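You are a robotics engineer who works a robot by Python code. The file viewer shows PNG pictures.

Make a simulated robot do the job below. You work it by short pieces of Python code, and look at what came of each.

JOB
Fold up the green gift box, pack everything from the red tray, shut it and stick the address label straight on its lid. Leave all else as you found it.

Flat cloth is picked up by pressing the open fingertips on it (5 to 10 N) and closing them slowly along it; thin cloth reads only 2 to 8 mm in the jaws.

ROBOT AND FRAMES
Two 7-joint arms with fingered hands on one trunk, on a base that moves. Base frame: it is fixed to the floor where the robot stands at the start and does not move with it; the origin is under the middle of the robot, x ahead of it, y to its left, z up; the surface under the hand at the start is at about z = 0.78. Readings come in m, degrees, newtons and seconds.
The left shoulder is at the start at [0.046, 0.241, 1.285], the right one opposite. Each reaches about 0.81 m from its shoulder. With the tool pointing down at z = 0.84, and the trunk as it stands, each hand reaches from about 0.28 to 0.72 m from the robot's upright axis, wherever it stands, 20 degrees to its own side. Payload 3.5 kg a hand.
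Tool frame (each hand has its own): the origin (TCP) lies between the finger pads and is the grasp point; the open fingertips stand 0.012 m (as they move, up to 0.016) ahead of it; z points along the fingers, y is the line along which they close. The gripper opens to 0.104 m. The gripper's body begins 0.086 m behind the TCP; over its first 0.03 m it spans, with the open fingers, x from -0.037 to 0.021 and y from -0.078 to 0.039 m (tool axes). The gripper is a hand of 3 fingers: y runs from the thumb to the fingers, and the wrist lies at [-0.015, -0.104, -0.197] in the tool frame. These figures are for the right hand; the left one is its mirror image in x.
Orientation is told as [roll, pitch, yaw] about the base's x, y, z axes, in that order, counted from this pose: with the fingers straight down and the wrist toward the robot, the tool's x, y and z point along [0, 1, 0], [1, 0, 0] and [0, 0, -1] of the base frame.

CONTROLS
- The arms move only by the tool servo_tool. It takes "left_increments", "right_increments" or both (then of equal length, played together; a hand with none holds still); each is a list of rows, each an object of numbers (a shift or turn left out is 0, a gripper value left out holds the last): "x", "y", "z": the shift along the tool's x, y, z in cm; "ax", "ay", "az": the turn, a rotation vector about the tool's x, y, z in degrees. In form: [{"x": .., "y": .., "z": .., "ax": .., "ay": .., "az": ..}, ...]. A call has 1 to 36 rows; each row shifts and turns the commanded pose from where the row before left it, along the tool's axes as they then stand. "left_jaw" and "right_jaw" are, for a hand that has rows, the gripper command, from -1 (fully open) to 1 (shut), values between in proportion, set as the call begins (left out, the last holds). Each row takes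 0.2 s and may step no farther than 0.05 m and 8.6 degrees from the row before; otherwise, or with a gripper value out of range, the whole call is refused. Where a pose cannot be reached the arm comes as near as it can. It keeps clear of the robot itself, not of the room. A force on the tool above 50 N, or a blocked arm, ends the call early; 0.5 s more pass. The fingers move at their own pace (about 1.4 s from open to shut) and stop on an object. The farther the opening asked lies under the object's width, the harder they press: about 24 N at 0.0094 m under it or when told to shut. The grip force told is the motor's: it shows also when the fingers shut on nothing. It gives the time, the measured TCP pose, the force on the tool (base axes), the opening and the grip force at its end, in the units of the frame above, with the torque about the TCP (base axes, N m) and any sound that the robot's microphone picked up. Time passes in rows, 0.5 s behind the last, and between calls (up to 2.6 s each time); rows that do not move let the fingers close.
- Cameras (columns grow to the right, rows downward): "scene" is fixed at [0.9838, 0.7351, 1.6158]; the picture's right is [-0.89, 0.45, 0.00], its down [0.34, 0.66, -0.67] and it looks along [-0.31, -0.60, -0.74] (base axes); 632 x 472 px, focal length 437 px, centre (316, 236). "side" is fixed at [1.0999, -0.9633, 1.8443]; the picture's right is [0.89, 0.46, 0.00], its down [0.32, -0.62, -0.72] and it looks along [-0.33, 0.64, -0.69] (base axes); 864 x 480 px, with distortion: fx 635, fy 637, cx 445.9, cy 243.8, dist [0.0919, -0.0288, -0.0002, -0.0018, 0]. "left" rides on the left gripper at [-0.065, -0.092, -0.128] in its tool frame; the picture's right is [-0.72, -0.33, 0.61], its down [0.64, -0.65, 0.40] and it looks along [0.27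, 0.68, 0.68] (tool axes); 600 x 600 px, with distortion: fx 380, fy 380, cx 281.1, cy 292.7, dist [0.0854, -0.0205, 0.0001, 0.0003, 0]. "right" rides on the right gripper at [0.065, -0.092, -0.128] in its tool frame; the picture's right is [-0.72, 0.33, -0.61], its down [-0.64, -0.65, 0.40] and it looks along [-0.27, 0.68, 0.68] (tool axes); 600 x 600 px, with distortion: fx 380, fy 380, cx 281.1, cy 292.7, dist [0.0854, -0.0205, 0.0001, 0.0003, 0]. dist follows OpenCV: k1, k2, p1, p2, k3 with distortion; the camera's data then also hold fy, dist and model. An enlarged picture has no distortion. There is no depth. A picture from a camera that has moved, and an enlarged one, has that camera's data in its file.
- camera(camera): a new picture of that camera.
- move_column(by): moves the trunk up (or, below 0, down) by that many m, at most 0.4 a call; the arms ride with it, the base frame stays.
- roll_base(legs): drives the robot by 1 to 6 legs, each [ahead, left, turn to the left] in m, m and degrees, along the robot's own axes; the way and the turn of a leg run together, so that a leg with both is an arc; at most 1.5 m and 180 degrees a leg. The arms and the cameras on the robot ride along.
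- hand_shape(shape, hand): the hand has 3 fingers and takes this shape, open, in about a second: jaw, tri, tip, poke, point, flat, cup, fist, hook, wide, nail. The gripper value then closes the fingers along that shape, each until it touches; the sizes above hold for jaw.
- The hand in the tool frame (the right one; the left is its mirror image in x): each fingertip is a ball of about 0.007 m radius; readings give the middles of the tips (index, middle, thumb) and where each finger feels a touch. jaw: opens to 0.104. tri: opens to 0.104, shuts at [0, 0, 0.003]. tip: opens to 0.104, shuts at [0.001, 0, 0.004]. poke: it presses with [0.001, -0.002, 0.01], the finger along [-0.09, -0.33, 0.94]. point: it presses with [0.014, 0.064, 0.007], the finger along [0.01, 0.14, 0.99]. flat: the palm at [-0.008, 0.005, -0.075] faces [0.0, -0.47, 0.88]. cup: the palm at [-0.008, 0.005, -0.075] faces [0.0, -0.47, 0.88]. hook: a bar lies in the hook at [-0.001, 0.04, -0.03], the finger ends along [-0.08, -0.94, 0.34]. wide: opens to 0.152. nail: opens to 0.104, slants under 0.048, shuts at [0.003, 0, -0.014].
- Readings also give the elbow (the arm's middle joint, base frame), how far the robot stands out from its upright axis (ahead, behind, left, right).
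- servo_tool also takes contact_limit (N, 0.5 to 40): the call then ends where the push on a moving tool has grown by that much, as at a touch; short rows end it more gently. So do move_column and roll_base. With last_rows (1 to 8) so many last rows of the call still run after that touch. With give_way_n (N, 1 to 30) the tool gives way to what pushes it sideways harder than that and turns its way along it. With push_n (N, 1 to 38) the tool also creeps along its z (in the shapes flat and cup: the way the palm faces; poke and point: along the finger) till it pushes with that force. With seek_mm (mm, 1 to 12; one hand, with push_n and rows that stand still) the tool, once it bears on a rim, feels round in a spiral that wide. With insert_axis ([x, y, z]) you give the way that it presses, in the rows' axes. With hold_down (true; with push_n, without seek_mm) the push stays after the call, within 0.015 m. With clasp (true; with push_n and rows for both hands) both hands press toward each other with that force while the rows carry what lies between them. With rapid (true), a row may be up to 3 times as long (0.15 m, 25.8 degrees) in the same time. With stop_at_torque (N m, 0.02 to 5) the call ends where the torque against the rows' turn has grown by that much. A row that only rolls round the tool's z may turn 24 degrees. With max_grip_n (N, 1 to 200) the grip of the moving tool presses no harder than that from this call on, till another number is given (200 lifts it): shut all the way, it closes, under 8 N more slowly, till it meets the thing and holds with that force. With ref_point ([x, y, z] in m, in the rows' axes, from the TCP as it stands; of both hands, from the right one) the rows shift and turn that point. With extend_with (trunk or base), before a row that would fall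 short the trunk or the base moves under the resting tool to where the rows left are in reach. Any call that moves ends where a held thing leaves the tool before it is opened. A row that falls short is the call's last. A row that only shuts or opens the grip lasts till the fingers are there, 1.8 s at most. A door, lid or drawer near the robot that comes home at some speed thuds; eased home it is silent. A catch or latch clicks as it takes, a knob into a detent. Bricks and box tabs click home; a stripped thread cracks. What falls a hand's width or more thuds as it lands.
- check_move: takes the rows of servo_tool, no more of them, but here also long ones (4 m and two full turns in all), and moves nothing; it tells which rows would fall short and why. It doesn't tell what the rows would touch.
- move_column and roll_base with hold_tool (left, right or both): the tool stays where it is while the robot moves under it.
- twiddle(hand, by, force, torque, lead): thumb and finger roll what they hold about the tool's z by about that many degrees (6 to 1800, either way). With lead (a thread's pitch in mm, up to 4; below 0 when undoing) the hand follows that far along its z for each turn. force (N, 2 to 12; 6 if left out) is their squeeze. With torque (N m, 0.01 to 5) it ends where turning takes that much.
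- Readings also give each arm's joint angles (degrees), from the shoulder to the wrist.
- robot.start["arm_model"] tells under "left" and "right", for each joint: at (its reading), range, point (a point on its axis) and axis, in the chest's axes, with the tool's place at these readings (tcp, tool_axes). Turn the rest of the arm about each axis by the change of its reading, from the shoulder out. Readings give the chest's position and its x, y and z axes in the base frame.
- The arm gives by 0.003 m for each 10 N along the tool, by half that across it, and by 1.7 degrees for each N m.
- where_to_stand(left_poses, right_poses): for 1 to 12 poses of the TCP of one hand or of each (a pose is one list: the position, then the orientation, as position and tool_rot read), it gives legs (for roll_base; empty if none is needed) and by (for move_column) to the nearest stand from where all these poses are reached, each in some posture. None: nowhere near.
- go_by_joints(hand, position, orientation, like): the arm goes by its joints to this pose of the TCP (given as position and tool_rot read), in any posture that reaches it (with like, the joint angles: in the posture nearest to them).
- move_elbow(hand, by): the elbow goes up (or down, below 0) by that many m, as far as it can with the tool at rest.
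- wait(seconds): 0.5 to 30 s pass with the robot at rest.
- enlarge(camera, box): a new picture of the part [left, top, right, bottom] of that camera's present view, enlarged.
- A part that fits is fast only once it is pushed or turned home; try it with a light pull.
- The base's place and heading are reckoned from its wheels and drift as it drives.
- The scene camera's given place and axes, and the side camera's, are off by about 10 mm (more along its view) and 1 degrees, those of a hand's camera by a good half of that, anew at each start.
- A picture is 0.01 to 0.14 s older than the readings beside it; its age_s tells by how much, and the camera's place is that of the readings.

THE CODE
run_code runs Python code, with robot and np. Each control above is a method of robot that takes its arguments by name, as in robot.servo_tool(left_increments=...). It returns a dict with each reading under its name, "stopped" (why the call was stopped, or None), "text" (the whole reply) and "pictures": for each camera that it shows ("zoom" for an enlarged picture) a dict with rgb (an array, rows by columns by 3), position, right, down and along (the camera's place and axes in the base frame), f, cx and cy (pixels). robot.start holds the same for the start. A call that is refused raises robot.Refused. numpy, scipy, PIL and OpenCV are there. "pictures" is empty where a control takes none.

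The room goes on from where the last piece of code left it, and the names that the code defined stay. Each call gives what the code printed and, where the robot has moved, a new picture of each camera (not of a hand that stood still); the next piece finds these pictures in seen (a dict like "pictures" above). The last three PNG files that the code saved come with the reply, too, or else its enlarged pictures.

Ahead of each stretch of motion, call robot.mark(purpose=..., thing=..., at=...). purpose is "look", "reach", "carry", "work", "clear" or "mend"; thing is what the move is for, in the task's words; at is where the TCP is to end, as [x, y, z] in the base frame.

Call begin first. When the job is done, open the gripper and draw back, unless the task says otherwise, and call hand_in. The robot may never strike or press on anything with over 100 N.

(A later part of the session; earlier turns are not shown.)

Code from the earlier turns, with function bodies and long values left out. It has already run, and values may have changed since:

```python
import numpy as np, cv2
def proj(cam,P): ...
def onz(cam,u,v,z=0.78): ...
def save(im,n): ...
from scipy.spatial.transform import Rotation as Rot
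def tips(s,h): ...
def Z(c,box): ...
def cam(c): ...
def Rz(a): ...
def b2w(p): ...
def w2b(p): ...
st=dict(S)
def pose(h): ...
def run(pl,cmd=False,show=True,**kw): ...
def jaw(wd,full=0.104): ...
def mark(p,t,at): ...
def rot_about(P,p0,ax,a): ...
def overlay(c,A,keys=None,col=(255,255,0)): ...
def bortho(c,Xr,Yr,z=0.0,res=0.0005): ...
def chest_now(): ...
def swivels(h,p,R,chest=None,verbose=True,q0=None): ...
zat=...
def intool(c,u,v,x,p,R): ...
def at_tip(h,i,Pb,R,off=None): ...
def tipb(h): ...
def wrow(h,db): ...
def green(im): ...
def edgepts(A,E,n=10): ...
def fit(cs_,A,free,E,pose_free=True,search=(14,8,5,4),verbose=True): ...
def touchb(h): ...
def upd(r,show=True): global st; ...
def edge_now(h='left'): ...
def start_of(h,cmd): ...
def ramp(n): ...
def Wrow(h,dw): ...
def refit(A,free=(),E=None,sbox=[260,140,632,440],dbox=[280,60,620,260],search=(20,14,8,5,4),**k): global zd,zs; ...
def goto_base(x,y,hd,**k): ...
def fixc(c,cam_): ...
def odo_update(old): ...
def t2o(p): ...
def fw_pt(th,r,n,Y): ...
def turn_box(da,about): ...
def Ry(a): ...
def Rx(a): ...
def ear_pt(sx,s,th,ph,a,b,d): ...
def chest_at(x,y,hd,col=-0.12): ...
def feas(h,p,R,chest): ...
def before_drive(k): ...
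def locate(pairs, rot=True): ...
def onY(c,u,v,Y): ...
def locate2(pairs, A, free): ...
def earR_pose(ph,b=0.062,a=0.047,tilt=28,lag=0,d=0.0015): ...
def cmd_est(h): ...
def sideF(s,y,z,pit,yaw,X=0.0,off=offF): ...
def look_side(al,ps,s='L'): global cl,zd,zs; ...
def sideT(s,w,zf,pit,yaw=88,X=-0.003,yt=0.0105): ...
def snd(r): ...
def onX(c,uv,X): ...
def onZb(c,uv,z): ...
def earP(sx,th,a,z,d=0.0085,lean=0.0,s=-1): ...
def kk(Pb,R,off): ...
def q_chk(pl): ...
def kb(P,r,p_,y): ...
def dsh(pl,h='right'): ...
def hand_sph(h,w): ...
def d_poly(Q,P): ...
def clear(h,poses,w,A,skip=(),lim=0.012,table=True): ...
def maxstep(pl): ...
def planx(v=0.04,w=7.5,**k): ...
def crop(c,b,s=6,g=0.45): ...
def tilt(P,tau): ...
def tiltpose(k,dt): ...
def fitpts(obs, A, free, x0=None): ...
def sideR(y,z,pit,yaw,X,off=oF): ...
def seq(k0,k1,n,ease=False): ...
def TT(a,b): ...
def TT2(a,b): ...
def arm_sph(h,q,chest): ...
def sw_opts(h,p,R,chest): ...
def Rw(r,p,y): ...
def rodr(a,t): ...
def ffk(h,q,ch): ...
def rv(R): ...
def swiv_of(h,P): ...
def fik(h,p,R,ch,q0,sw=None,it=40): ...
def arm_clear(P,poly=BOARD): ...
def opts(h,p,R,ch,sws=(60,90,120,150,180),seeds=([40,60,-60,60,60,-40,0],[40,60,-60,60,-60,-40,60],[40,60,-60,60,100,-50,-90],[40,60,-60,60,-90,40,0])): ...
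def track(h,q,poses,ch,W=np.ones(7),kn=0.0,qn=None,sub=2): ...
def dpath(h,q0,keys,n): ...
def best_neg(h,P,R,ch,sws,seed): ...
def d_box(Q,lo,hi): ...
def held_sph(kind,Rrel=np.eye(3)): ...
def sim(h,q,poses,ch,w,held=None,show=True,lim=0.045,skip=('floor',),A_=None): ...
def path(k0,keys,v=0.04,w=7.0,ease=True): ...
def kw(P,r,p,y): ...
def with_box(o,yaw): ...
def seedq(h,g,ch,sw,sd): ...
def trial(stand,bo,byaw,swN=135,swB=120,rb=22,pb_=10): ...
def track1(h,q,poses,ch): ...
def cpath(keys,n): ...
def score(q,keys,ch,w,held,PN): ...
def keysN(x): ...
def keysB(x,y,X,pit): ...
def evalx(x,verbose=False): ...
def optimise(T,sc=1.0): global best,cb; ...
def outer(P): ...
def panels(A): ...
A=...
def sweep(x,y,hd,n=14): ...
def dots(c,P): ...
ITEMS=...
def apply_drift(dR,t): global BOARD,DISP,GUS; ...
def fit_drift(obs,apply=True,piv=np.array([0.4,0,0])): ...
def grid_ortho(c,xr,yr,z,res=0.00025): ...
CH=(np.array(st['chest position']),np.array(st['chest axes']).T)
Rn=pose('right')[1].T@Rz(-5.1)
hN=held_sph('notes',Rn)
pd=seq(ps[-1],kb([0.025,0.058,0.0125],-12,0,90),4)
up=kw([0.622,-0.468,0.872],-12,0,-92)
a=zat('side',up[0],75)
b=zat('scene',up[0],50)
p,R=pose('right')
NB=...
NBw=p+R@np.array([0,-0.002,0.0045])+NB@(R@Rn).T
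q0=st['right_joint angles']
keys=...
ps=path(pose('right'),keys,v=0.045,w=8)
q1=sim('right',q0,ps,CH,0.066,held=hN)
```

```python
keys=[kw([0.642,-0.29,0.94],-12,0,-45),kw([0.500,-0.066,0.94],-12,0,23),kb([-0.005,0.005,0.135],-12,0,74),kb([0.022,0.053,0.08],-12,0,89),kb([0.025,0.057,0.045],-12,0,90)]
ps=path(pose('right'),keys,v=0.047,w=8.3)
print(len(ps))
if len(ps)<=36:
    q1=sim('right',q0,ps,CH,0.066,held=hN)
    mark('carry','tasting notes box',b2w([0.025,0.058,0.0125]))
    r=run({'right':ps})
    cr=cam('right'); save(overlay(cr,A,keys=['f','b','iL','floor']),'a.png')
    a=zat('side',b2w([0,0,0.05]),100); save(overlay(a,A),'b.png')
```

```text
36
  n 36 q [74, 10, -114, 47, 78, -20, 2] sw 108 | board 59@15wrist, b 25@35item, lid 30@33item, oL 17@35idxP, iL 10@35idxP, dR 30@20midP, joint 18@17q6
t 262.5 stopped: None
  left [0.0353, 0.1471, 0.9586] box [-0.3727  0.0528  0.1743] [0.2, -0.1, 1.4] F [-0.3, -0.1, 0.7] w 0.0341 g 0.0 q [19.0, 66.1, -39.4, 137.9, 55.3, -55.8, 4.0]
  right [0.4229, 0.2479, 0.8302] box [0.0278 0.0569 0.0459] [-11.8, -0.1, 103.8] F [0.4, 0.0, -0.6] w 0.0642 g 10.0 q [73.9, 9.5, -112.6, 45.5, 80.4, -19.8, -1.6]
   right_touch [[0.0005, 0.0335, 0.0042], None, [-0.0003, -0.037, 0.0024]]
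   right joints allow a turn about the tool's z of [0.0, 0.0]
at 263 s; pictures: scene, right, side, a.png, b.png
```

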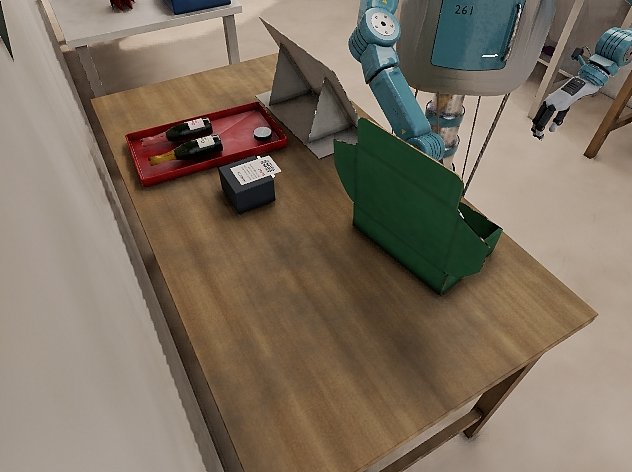

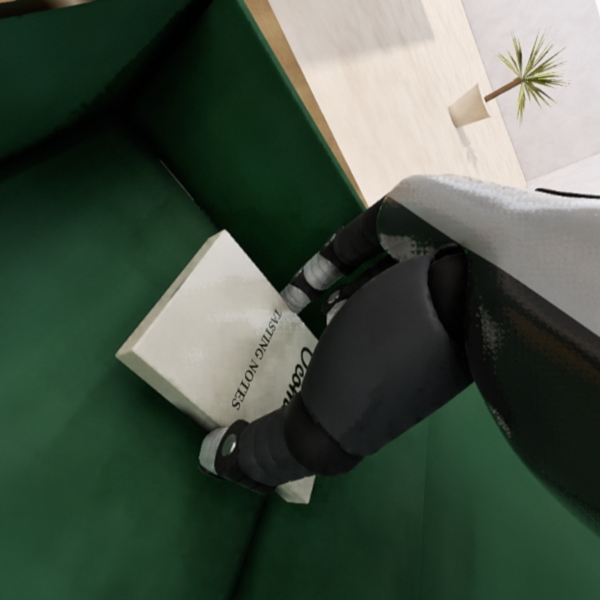

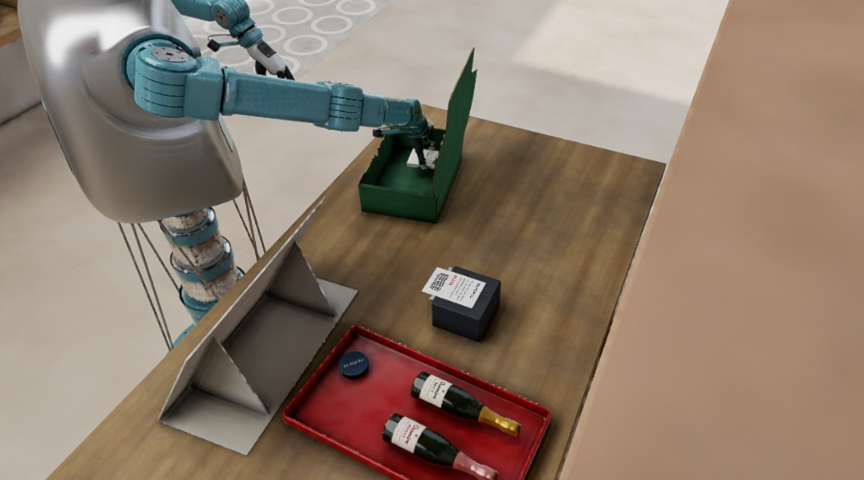

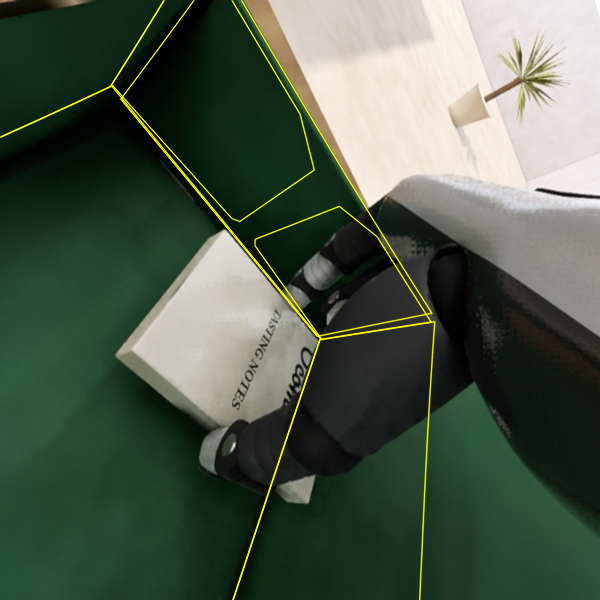

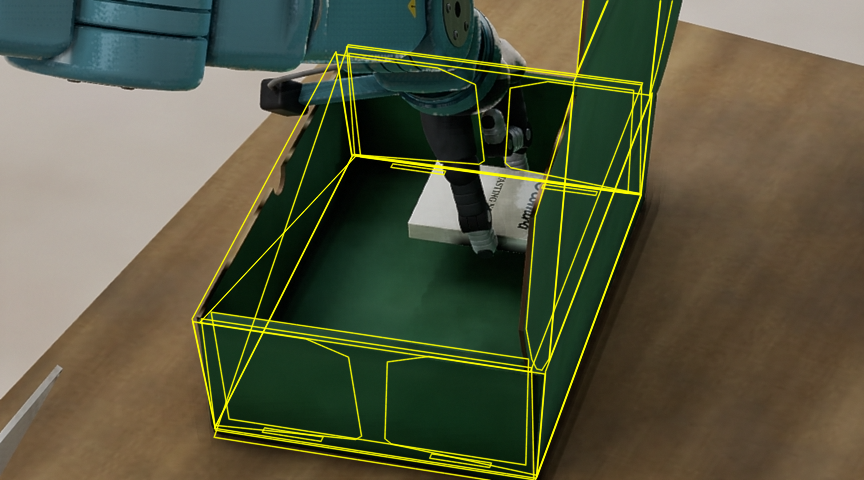

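```python
g=kb([0.029,0.058,0.0115],-12,0,90)
mark('carry','tasting notes box',g[0])
r=run({'right':seq(pose('right'),g,7)},contact_limit=3)
```

```text
t 264.4 stopped: None
  left [0.0353, 0.147, 0.9586] box [-0.3727  0.0527  0.1743] [0.2, -0.1, 1.4] F [0.2, -0.5, -0.7] w 0.0341 g 0.0 q [19.0, 66.1, -39.4, 137.9, 55.3, -55.8, 4.0]
  right [0.4245, 0.2493, 0.7959] box [0.0296 0.0579 0.0116] [-12.1, 0.3, 103.8] F [-0.1, 0.0, -0.4] w 0.0642 g 10.3 q [66.3, 3.3, -104.3, 29.6, 91.8, -19.9, -23.7]
   right_touch [[-0.0001, 0.0333, 0.0029], None, [0.0001, -0.0364, 0.0028]]
   right joints allow a turn about the tool's z of [0.0, 0.0]
at 264 s; pictures: scene, right, side
```

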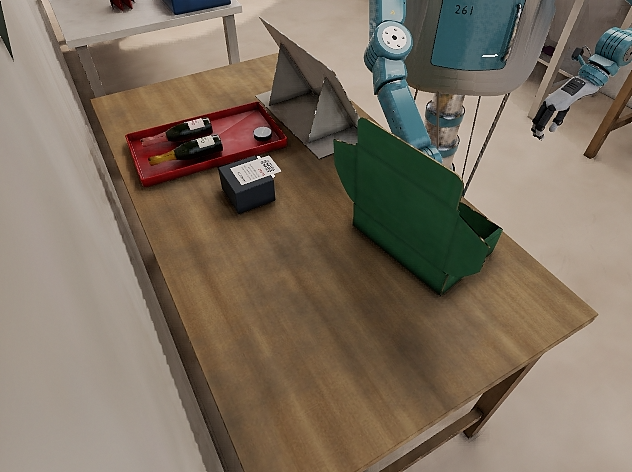

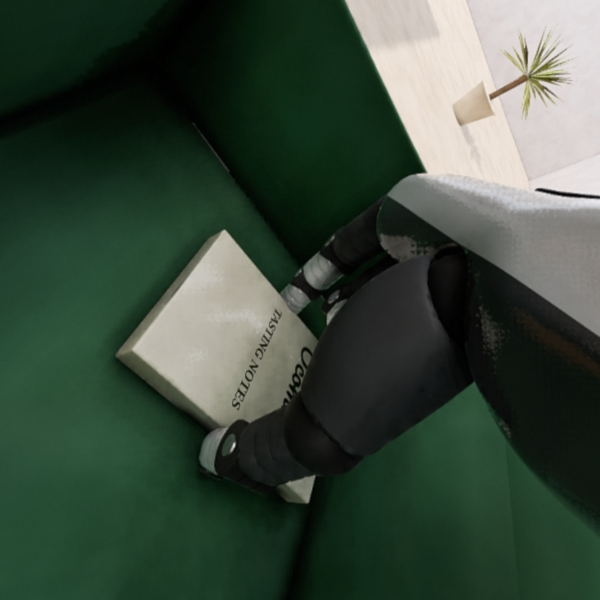

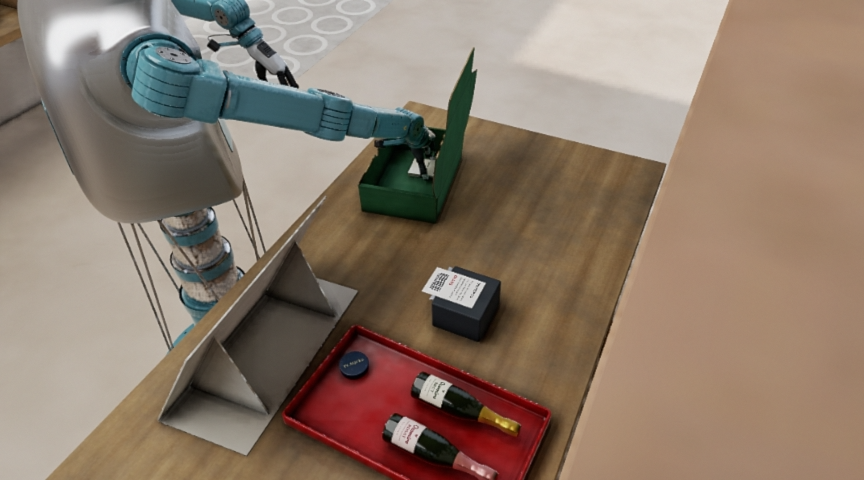

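```python
a=zat('side',[0.62,-0.39,0.8],80); b=zat('scene',[0.62,-0.39,0.8],55)
save(grid_ortho(a,(0.53,0.69),(-0.46,-0.30),0.811),'a.png'); save(grid_ortho(b,(0.53,0.69),(-0.46,-0.30),0.811),'b.png')
q0=st['right_joint angles']
preT=kw([0.6005,-0.386,0.835],-12,0,-85)
keys=[kb([0.026,0.056,0.06],-12,0,90),kb([-0.005,0.005,0.135],-12,0,72),kw([0.500,-0.066,0.94],-12,0,20),kw([0.622,-0.26,0.93],-12,0,-45),kw([0.607,-0.375,0.875],-12,0,-82),preT]
ps=path(pose('right'),keys,v=0.047,w=8.3)
q1=sim('right',q0,ps,CH,0.078)
q2=sim('right',q1,seq(preT,kw([0.5995,-0.3863,0.797],-12,0,-85),5),CH,0.078)
```

```text
  n 36 q [64, 82, -109, 89, 77, -79, 152] sw 128 | board 64@20wrist, lid 44@13midP, oL 14@0idxP, iL 7@0idxP, dR 28@15midP, joint 16@18q6
  n 5 q [59, 76, -111, 82, 78, -73, 152] sw 133 | board 78@4fore, joint 20@2q7
at 264 s; pictures: a.png, b.png
```

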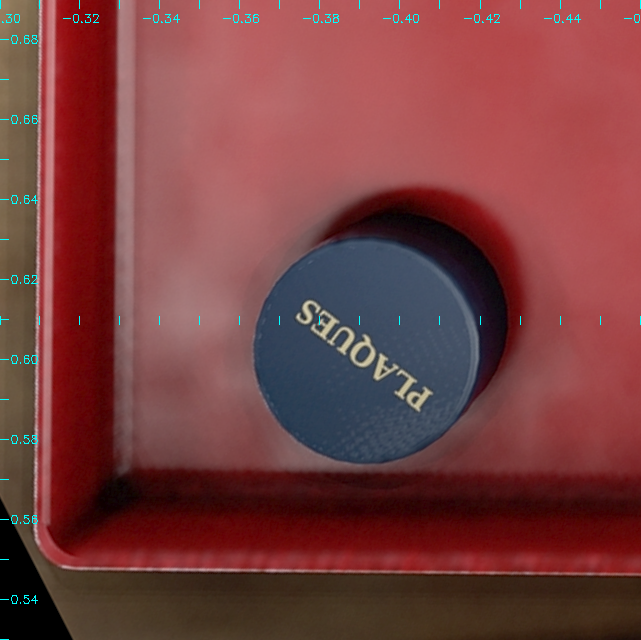

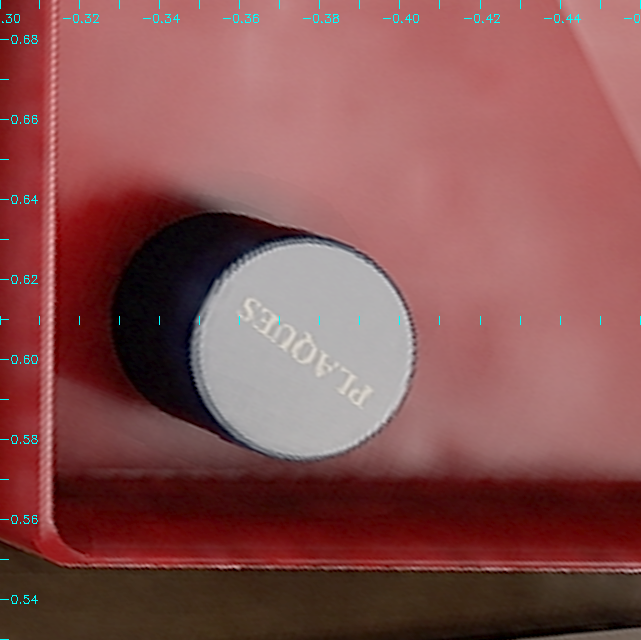

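```python
preT=kw([0.6005,-0.386,0.835],-12,0,-78)
keys=[kb([0.026,0.056,0.06],-12,0,90),kb([-0.005,0.005,0.135],-12,0,72),kw([0.500,-0.066,0.94],-12,0,20),kw([0.622,-0.26,0.93],-12,0,-43),kw([0.607,-0.375,0.875],-12,0,-75),preT]
ps=path(pose('right'),keys,v=0.047,w=8.3)
q1=sim('right',q0,ps,CH,0.078)
q2=sim('right',q1,seq(preT,kw([0.5995,-0.3863,0.797],-12,0,-78),5),CH,0.078)
mark('clear','tasting notes box',pose('right')[0])
r=run({'right':[pose('right')]},right_jaw=jaw(0.078))
print(st.get('right_touch'))
if st['right_grip_width']>0.074:
    ps=path(pose('right'),keys,v=0.047,w=8.3)
    mark('reach','plaques tin',[0.5995,-0.3863,0.797])
    r=run({'right':ps})
    T=tips(st,'right'); print(T.round(4))
    cr=cam('right')
    circ=ITEMS['tin']+0.028*np.array([[np.cos(a),np.sin(a),0] for a in np.arange(12)*np.pi/6])
    save(dots(cr,np.vstack([circ,T])),'a.png')
    a=zat('side',b2w([0,0,0.05]),100); save(overlay(a,A),'b.png')
```

```text
n 35 q [64, 83, -110, 92, 72, -78, 150] sw 128 | board 64@19wrist, lid 44@13midP, oL 14@0idxP, iL 7@0idxP, dR 28@15idxP, joint 17@18q6
  n 5 q [60, 77, -112, 85, 73, -72, 151] sw 133 | board 71@4fore, joint 21@4q7
t 265.9 stopped: None
  left [0.0353, 0.147, 0.9585] box [-0.3727  0.0527  0.1742] [0.2, -0.1, 1.4] F [0.0, 0.4, 0.3] w 0.0341 g 0.0 q [19.0, 66.1, -39.4, 137.9, 55.3, -55.8, 4.0]
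  right [0.4247, 0.2484, 0.7966] box [0.0296 0.0569 0.0123] [-12.1, 0.3, 103.7] F [0.8, 0.4, 0.2] w 0.0776 g 0.1 q [66.1, 3.0, -103.9, 29.0, 92.2, -20.0, -24.5]
   left_mean force [-0.02, 0.05, 0.09]
   right_mean force [-0.02, -0.05, -0.08]
   right joints allow a turn about the tool's z of [0.0, 0.0]
None
t 273.5 stopped: None
  left [0.0352, 0.1469, 0.9587] box [-0.3729  0.0526  0.1744] [0.2, -0.1, 1.4] F [-0.6, -0.1, 0.1] w 0.0341 g 0.0 q [19.1, 66.2, -39.3, 138.1, 55.4, -55.9, 4.1]
  right [0.6031, -0.384, 0.8327] box [ 0.0499 -0.5998  0.0484] [-11.9, 0.5, -77.6] F [0.5, 0.4, 0.3] w 0.0775 g 0.0 q [68.9, 81.6, -115.5, 91.3, 72.5, -77.2, 149.6]
   right joints allow a turn about the tool's z of [90.0, -360.0]
[[ 0.612  -0.4287  0.8284]
 [ 0.603  -0.38    0.8806]
 [ 0.5928 -0.3384  0.8304]]
at 274 s; pictures: scene, right, side, a.png, b.png
```

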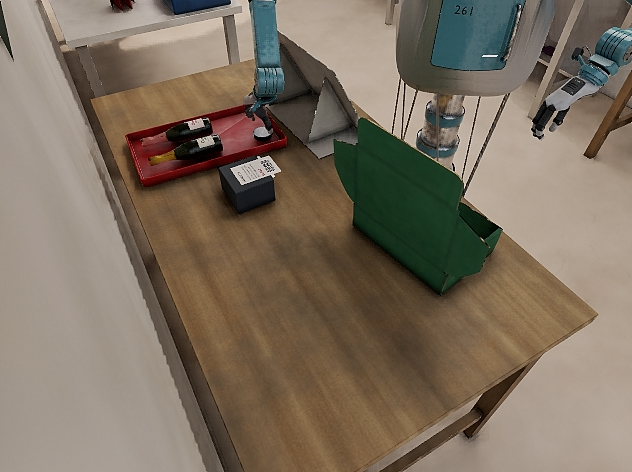

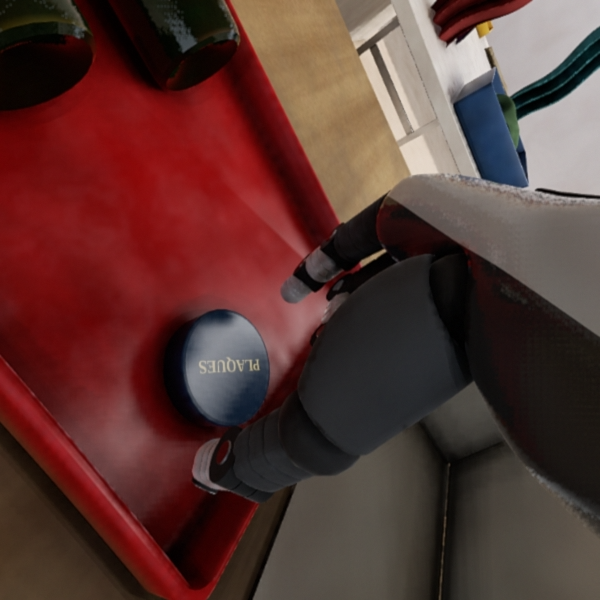

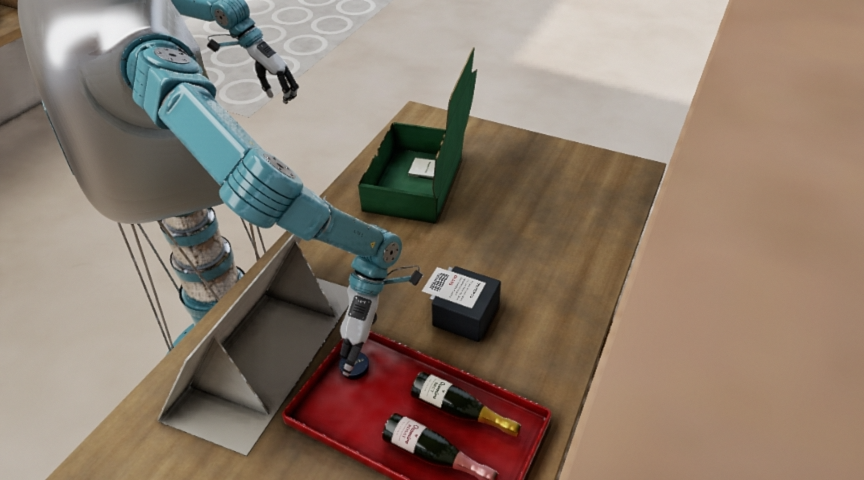

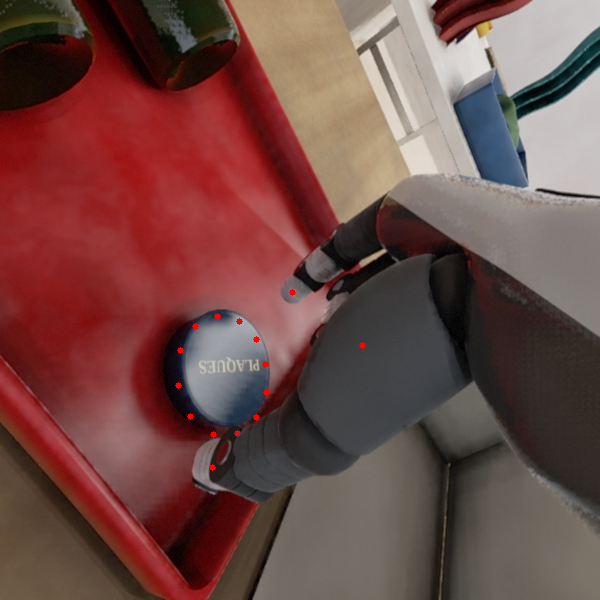

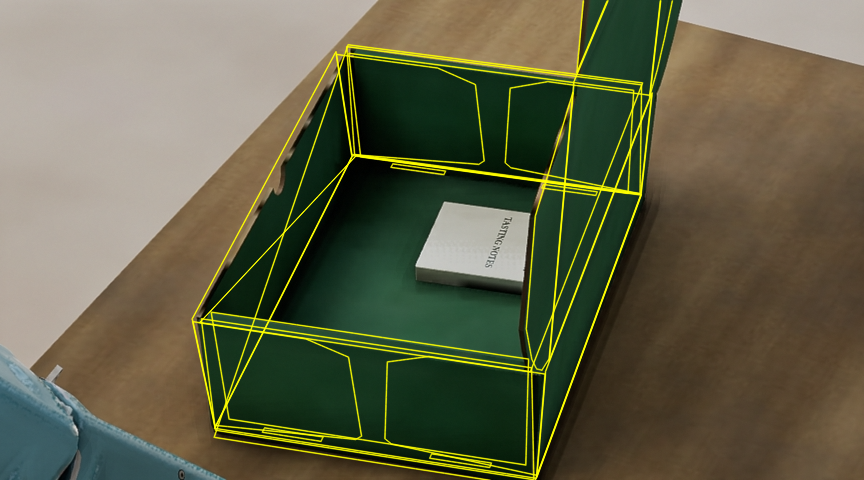

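```python
z=Z('right',[150,290,310,450]); 
save(grid_ortho(z,(0.55,0.66),(-0.44,-0.33),0.802),'a.png')
a=zat('side',[0.60,-0.39,0.81],60); b=zat('scene',[0.60,-0.39,0.81],40)
save(dots(a,np.vstack([circ,T])),'b.png'); save(dots(b,np.vstack([circ,T])),'c.png')
```

```text
at 274 s; pictures: a.png, b.png, c.png
```

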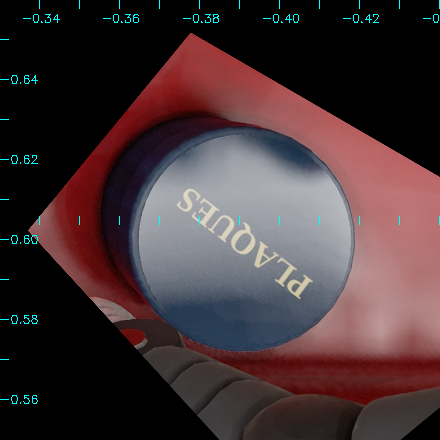

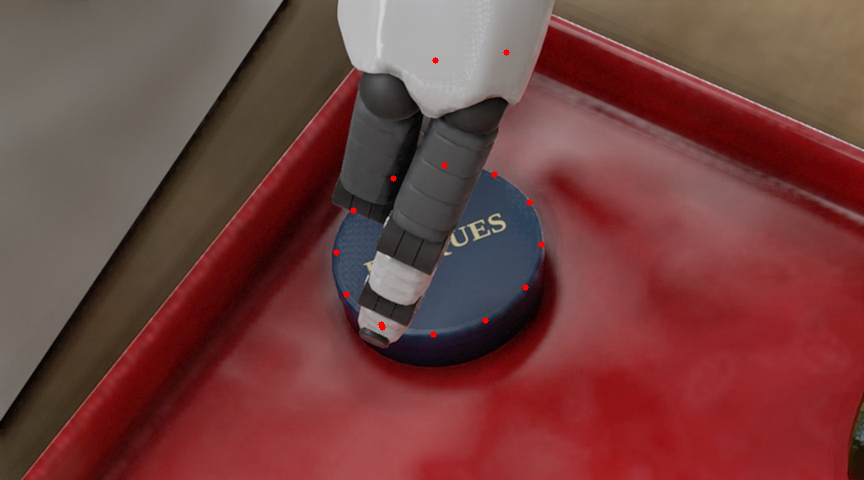

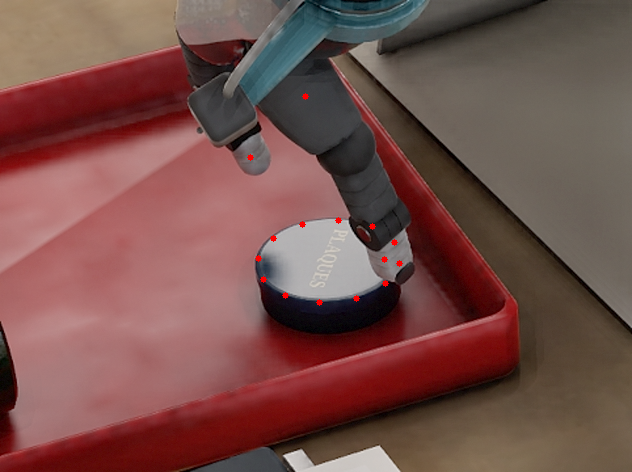

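```python
gT=kw([0.6005,-0.3895,0.7982],-12,0,-78)
mark('reach','plaques tin',gT[0])
r=run({'right':seq(pose('right'),gT,5,True)})
print(tips(st,'right').round(4),st.get('right_touch'))
if not r['stopped'] and np.linalg.norm(st['right_contact_force'])<3:
    r=run({'right':[gT]},right_jaw=1,max_grip_n=10)
    print(st.get('right_touch'),st['right_fingertips'])
a=zat('side',[0.60,-0.39,0.81],60); save(a['rgb'],'a.png')
```

```text
t 275.0 stopped: None
  left [0.0352, 0.147, 0.9586] box [-0.3728  0.0527  0.1743] [0.2, -0.1, 1.4] F [0.0, -0.4, 0.0] w 0.0341 g 0.1 q [19.1, 66.2, -39.3, 138.0, 55.4, -55.9, 4.1]
  right [0.6005, -0.3897, 0.7971] box [ 0.046  -0.6047  0.0128] [-12.2, -0.3, -78.0] F [-0.5, 0.4, 0.6] w 0.0775 g 0.0 q [63.6, 76.2, -116.6, 84.5, 74.1, -71.5, 150.4]
   right joints allow a turn about the tool's z of [80.0, -100.0]
[[ 0.6091 -0.4345  0.7935]
 [ 0.6006 -0.385   0.8449]
 [ 0.5905 -0.3441  0.7942]] None
t 275.6 stopped: None
  left [0.0353, 0.147, 0.9585] box [-0.3727  0.0527  0.1742] [0.2, -0.1, 1.4] F [-0.4, 0.4, 0.2] w 0.0341 g 0.1 q [19.1, 66.2, -39.3, 138.0, 55.4, -55.9, 4.1]
  right [0.602, -0.3899, 0.7978] box [ 0.0474 -0.6053  0.0135] [-11.8, 0.1, -78.0] F [0.1, 0.0, -0.1] w 0.0661 g 0.0 q [63.6, 76.7, -116.5, 85.1, 73.8, -71.2, 150.6]
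   right joints allow a turn about the tool's z of [80.0, -100.0]
None [[-0.0004, 0.0401, 0.0039], [-0.0091, -0.0043, -0.047], [0.0002, -0.0408, 0.0034]]
at 276 s; pictures: scene, right, side, a.png
```

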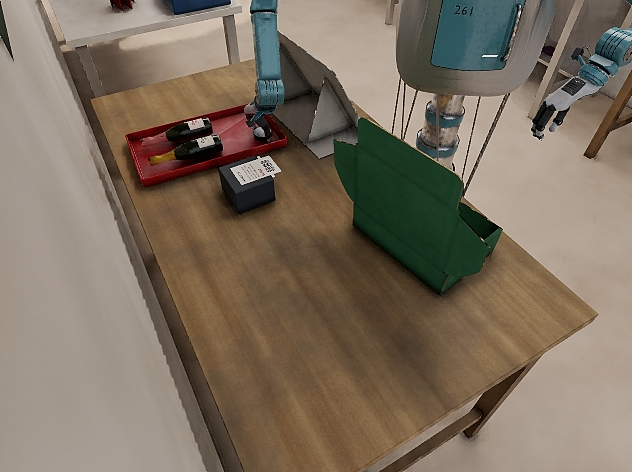

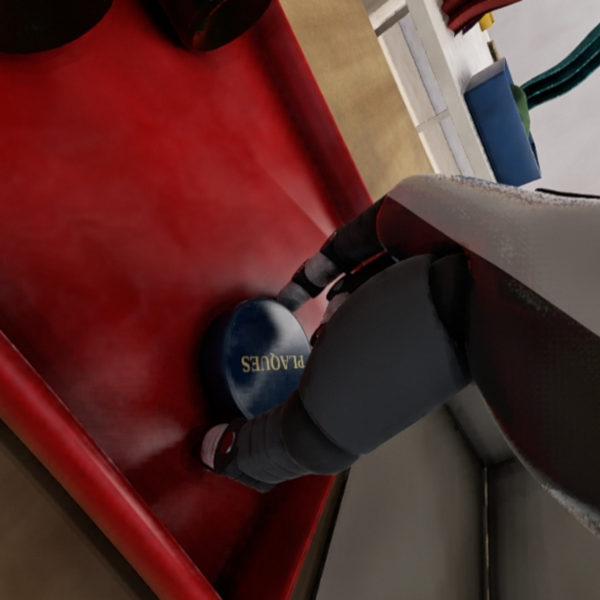

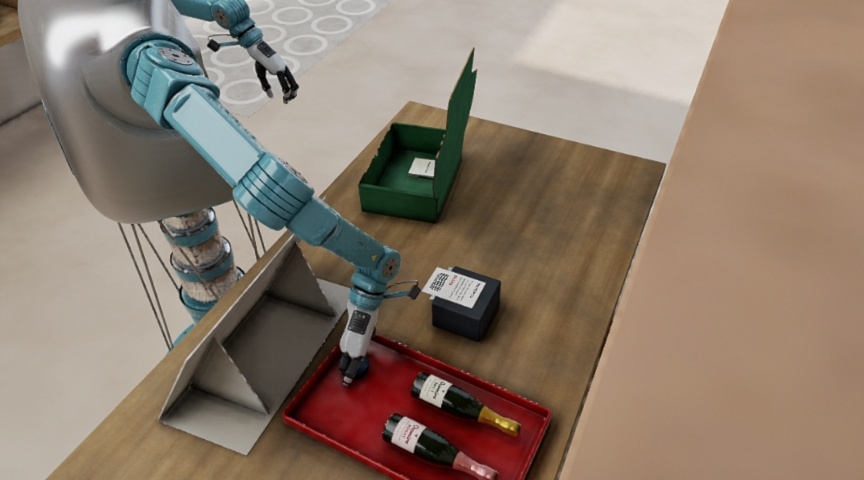

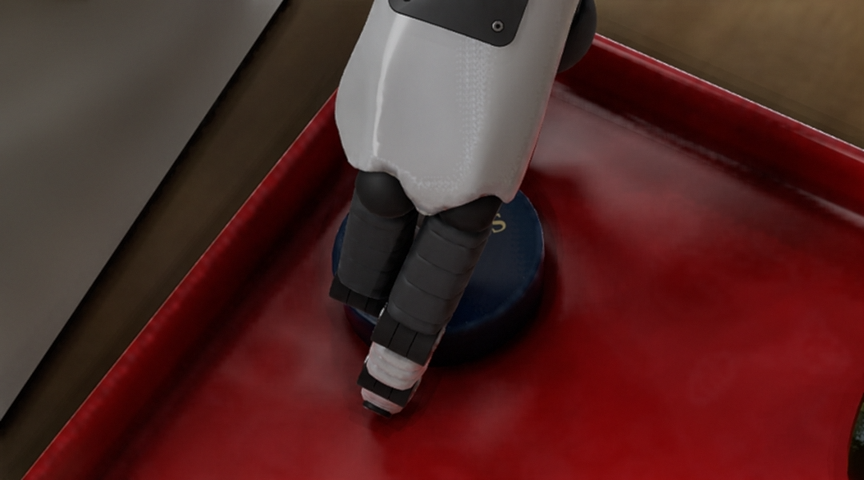

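```python
r=upd(robot.servo_tool(right_increments=[{}]*2,right_jaw=1,max_grip_n=10))
print(st.get('right_touch'),st['right_fingertips'])
q0=st['right_joint angles']
hT=held_sph('tin',Rn)
gP=kb([-0.054,0.066,0.0135],-12,0,80)
keysT=[kw([0.603,-0.388,0.83],-12,0,-78),kw([0.612,-0.36,0.885],-12,0,-70),kw([0.612,-0.25,0.935],-12,0,-38),kw([0.497,-0.066,0.94],-12,0,22),kb([-0.035,0.01,0.135],-12,0,66),kb([-0.052,0.06,0.085],-12,0,79),kb([-0.054,0.066,0.045],-12,0,80)]
ps=path(pose('right'),keysT,v=0.047,w=8.3)
q1=sim('right',q0,ps,CH,0.056,held=hT)
q2=sim('right',q1,seq(ps[-1],gP,4),CH,0.068,held=hT)
a=zat('side',b2w([0,0.05,0.02]),60); 
print(w2b(onz(a,*proj(a,b2w([[0,0,0.0145]]))[0],z=0.7988)))
im=a['rgb'].copy()
NBb=np.array([[0.0296+x,0.056+y,0.0145] for x,y in((-0.0495,-0.0348),(0.0495,-0.0348),(0.0495,0.0348),(-0.0495,0.0348))])
save(dots(a,b2w(NBb)),'a.png')
```

```text
t 276.8 stopped: None
  left [0.0353, 0.147, 0.9585] box [-0.3727  0.0527  0.1742] [0.2, -0.1, 1.4] F [-0.1, -0.4, 0.5] w 0.0341 g 0.1 q [19.1, 66.2, -39.3, 138.0, 55.4, -55.9, 4.1]
  right [0.602, -0.3898, 0.7978] box [ 0.0474 -0.6052  0.0135] [-11.8, 0.1, -78.0] F [0.1, -0.1, 0.6] w 0.051 g 10.2 q [63.7, 76.7, -116.5, 85.0, 73.8, -71.2, 150.6]
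   left_mean force [0.16, 0.01, 0.15]
   right_mean force [0.21, 0.0, -0.09]
   right_touch [[0.0001, 0.0278, 0.0042], None, [-0.0005, -0.0287, 0.0029]]
   right joints allow a turn about the tool's z of [80.0, -100.0]
[[0.0001, 0.0278, 0.0042], None, [-0.0005, -0.0287, 0.0029]] [[-0.0004, 0.0327, 0.0045], [-0.0087, -0.004, -0.0528], [0.0005, -0.0342, 0.0027]]
  n 34 q [75, 7, -114, 63, 39, -35, 52] sw 104 | board 61@14wrist, f 17@33item, oL 9@33idxP, iL 2@33idxP, dR 35@19midP, joint 18@10q6
  n 4 q [71, 4, -115, 55, 38, -31, 52] sw 103 | board 120@3upper, f 8@3thB, oL 6@0idxP, iL -1@0idxP, joint 27@3q2
[-0.00009353  0.00017537  0.0145    ]
at 277 s; pictures: scene, right, side, a.png
```

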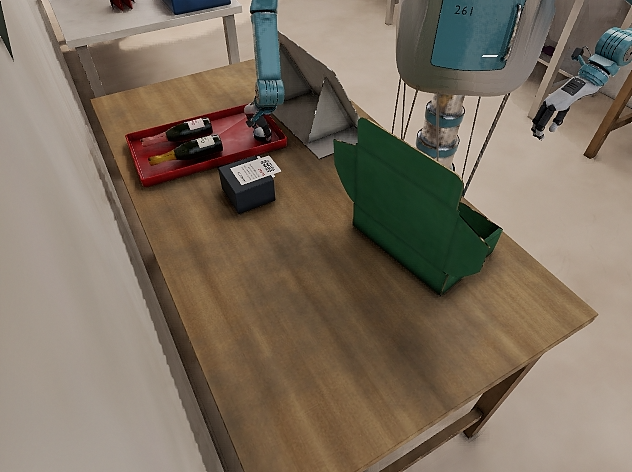

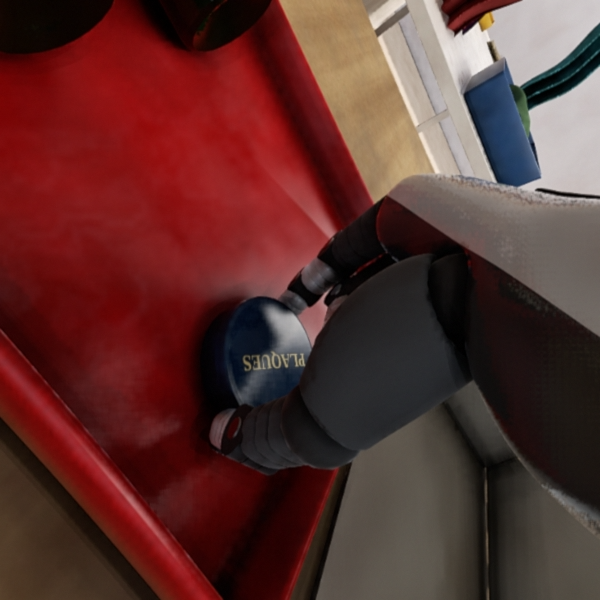

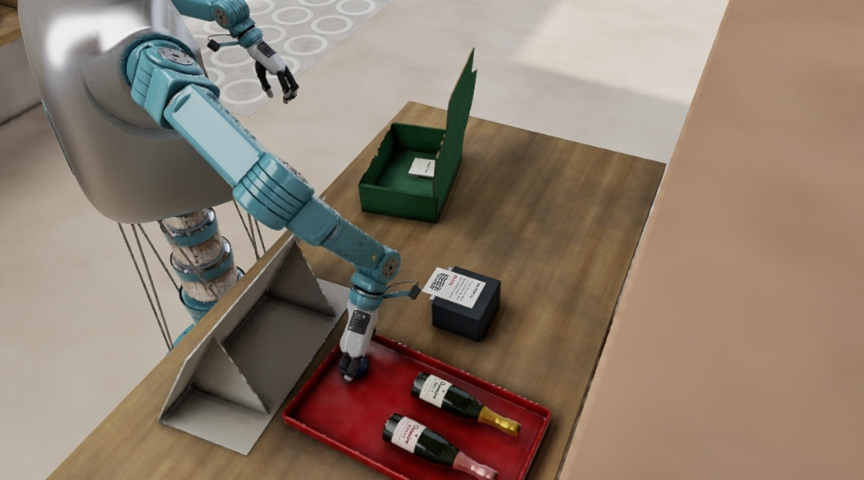

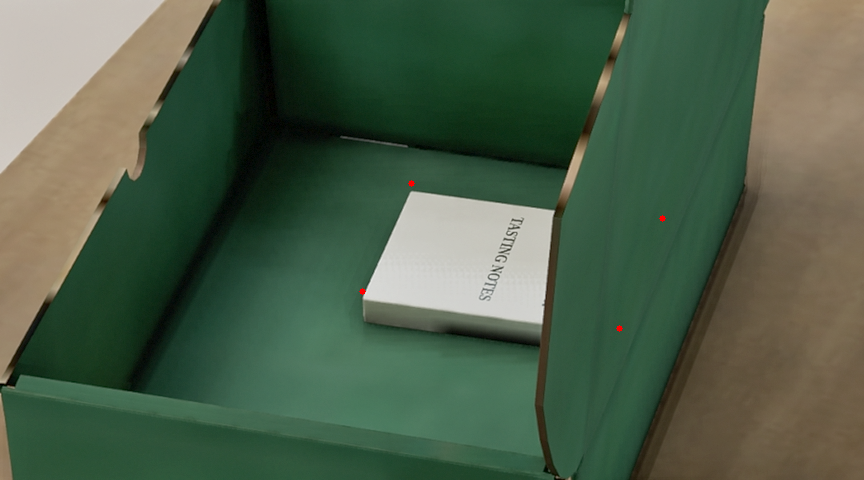

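```python
for yw,Y in((80,0.056),(88,0.056),(88,0.058)):
    gP=kb([-0.052,Y,0.0135],-12,0,yw)
    keysT=[kw([0.603,-0.388,0.83],-12,0,-78),kw([0.612,-0.36,0.885],-12,0,-70),kw([0.612,-0.25,0.935],-12,0,-38),kw([0.497,-0.066,0.94],-12,0,22),kb([-0.033,0.008,0.135],-12,0,yw-16),kb([-0.049,Y-0.005,0.085],-12,0,yw-1),kb([-0.052,Y,0.04],-12,0,yw)]
    ps=path(pose('right'),keysT,v=0.047,w=8.3)
    q1=sim('right',q0,ps,CH,0.056,held=hT)
    q2=sim('right',q1,seq(ps[-1],gP,4),CH,0.068,held=hT)
```

```text
n 34 q [74, 9, -115, 65, 37, -35, 54] sw 104 | board 61@14wrist, f 19@33item, oL 19@33idxP, iL 12@33idxP, dR 35@19midP, joint 18@10q6
  n 4 q [71, 6, -115, 59, 35, -32, 54] sw 103 | board 113@3upper, f 10@3thB, oL 16@1idxP, iL 9@3idxP, joint 29@3q2
  n 35 q [76, 10, -117, 65, 42, -28, 45] sw 107 | board 61@14wrist, f 18@34item, oL 19@34idxP, iL 12@34idxP, dR 34@19midP, joint 18@10q6
  n 4 q [72, 7, -118, 58, 41, -24, 44] sw 107 | board 115@3upper, f 16@3thB, oL 17@0idxP, iL 10@3idxP, joint 29@3q3
  n 35 q [76, 9, -117, 64, 42, -28, 45] sw 107 | board 61@14wrist, f 18@34item, oL 17@34idxP, iL 10@34idxP, dR 34@19midP, joint 18@10q6
  n 4 q [72, 7, -118, 57, 42, -24, 44] sw 107 | board 116@3upper, f 16@3thB, oL 15@1idxP, iL 8@3idxP, joint 29@3q3
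at 277 s; pictures: none, as the robot has not moved
```

```python
yw,Y=86,0.056
gP=kb([-0.052,Y,0.012],-12,0,yw)
keysT=[kw([0.603,-0.388,0.83],-12,0,-78),kw([0.612,-0.36,0.885],-12,0,-70),kw([0.612,-0.25,0.935],-12,0,-38),kw([0.497,-0.066,0.94],-12,0,22),kb([-0.033,0.008,0.135],-12,0,yw-16),kb([-0.049,Y-0.005,0.085],-12,0,yw-1),kb([-0.052,Y,0.036],-12,0,yw)]
ps=path(pose('right'),keysT,v=0.047,w=8.3)
mark('carry','plaques tin',gP[0])
r=run({'right':ps})
print(st.get('right_touch'))
a=zat('side',b2w([0,0.05,0.04]),70); save(a['rgb'],'a.png')
```

```text
t 284.3 stopped: None
  left [0.0353, 0.1469, 0.9587] box [-0.3728  0.0526  0.1744] [0.2, -0.1, 1.4] F [-0.2, -0.2, 0.2] w 0.0341 g 0.0 q [19.0, 66.1, -39.4, 137.9, 55.3, -55.8, 4.1]
  right [0.3467, 0.2279, 0.82] box [-0.051   0.0559  0.0357] [-11.8, 0.2, 100.1] F [0.0, -1.0, -1.3] w 0.051 g 10.1 q [74.5, 8.9, -115.9, 62.7, 41.4, -28.9, 45.7]
   right_touch [[0.0, 0.0279, 0.0031], None, [-0.0013, -0.0291, 0.0013]]
   right joints allow a turn about the tool's z of [80.0, -10.0]
[[0.0, 0.0279, 0.0031], None, [-0.0013, -0.0291, 0.0013]]
at 284 s; pictures: scene, right, side, a.png
```

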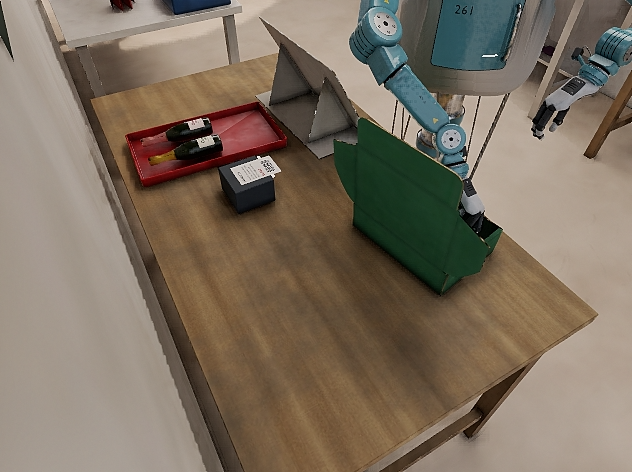

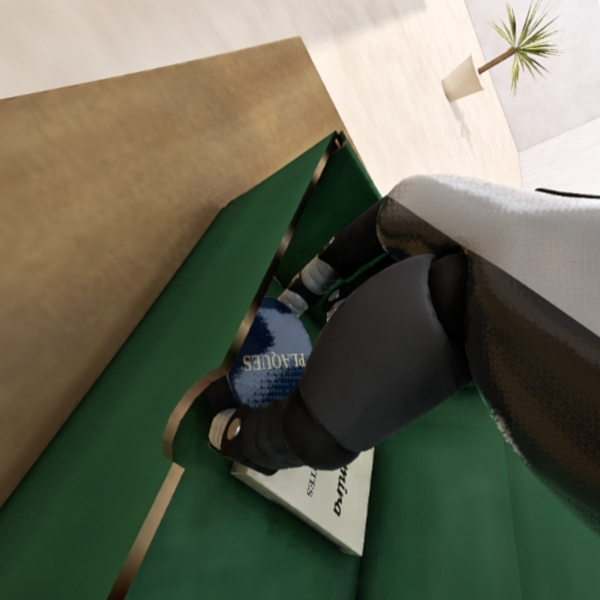

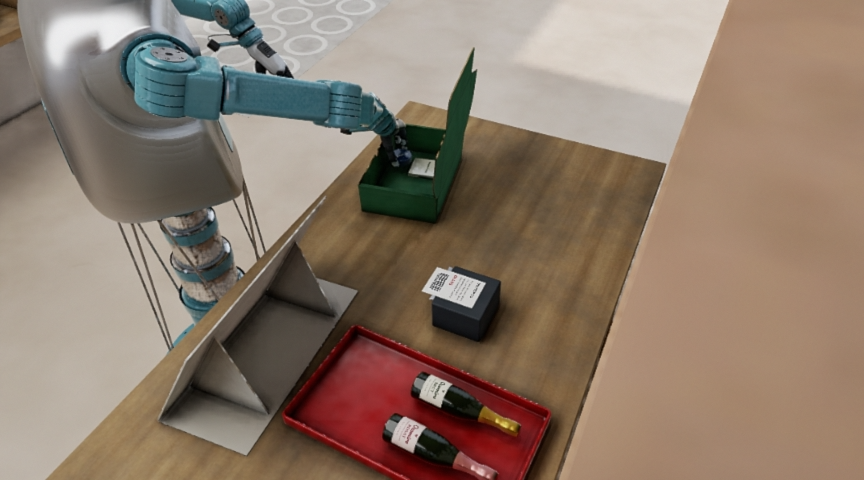

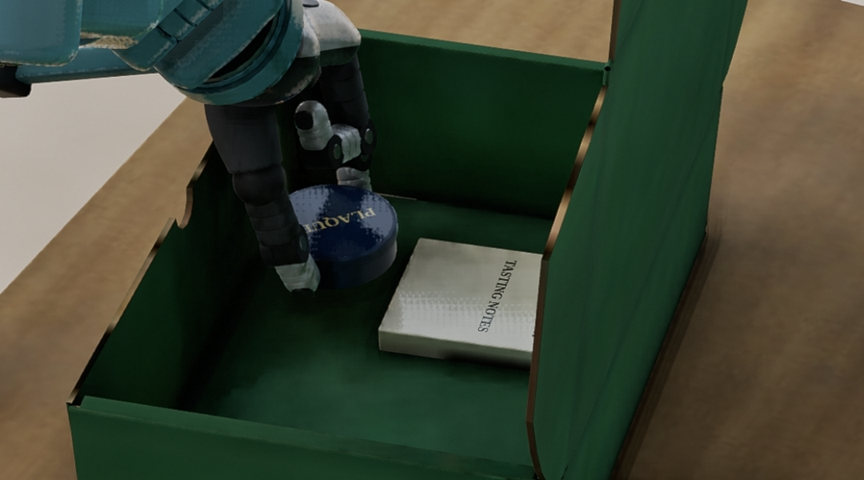

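```python
mark('carry','plaques tin',gP[0])
r=run({'right':seq(pose('right'),gP,5)},contact_limit=3)
mark('clear','plaques tin',pose('right')[0])
r=upd(robot.servo_tool(right_increments=[{}],right_jaw=jaw(0.068),max_grip_n=200))
print(st.get('right_touch'))
q0=st['right_joint angles']
rb,pb=16,12
preB=kw([0.80,-0.376,0.875],rb,pb,-90); gB=kw([0.804,-0.3796,0.812],rb,pb,-90)
keys=[kb([-0.051,0.055,0.06],-12,0,yw),kb([-0.033,0.008,0.14],-12,0,yw-18),kw([0.505,-0.075,0.95],-10,6,18),kw([0.68,-0.25,0.94],6,8,-50),kw([0.785,-0.36,0.90],rb-1,pb,-86),preB]
ps=path(pose('right'),keys,v=0.047,w=8.3)
q1=sim('right',q0,ps,CH,0.068)
q2=sim('right',q1,seq(preB,gB,5),CH,0.08)
hB=held_sph('bottle',gB[1].T)
for X,pit in((0.040,-18),):
    kB=[kw([0.797,-0.376,0.875],rb,pb,-90),kw([0.743,-0.295,0.925],rb,pb*.7,-65),kw([0.540,-0.120,0.962],-10,17,-11),kb([X-0.015,-0.055,0.15],rb,pit*.7,0),kb([X,-0.046,0.085],rb,pit,0),kb([X,-0.046,0.028],rb,pit,0)]
    pb_=path(gB,kB,v=0.04,w=7)
    q3=sim('right',q2,pb_,CH,0.058,held=hB)
```

```text
t 285.7 stopped: None
  left [0.0354, 0.147, 0.9585] box [-0.3726  0.0526  0.1742] [0.2, -0.1, 1.4] F [0.5, 0.0, -0.6] w 0.0341 g 0.0 q [19.0, 66.1, -39.4, 137.9, 55.3, -55.8, 4.0]
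  right [0.3453, 0.2269, 0.7967] box [-0.0526  0.0553  0.0124] [-12.1, -0.3, 100.0] F [1.0, 0.0, -1.1] w 0.051 g 10.2 q [70.7, 7.2, -115.3, 57.7, 38.5, -26.5, 46.0]
   right_touch [[-0.0003, 0.0283, 0.0037], None, [-0.0013, -0.0289, 0.002]]
   right joints allow a turn about the tool's z of [70.0, -10.0]
t 287.0 stopped: None
  left [0.0353, 0.147, 0.9585] box [-0.3727  0.0527  0.1742] [0.2, -0.1, 1.4] F [-0.1, 0.4, -0.2] w 0.0341 g 0.1 q [19.0, 66.1, -39.4, 137.9, 55.3, -55.8, 4.0]
  right [0.345, 0.2269, 0.797] box [-0.0529  0.0553  0.0127] [-12.1, -0.3, 100.0] F [0.0, -0.1, -0.5] w 0.0691 g 0.1 q [70.8, 7.3, -115.3, 57.8, 38.5, -26.6, 46.1]
   left_mean force [-0.11, -0.09, -0.05]
   right_mean force [0.03, 0.05, -0.17]
   right joints allow a turn about the tool's z of [70.0, -10.0]
None
  n 37 q [71, 78, -109, 60, 75, -60, 149] sw 126 | board 65@19wrist, f 23@0thB, oL 18@0idxP, iL 11@0idxP, dR 29@15idxP, joint 19@17q4
  n 5 q [59, 66, -109, 42, 86, -50, 144] sw 137 | board 106@4upper, joint 23@0q7
  n 32 q [66, 17, -116, 74, 9, -77, 145] sw 101 | board 61@31upper, f 20@31wrist, b 11@31midP, lid 11@31midP, iL 38@31item, oR 15@31item, iR 8@31item, dR 15@17item, joint 22@3q7
at 287 s; pictures: scene, right, side
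```

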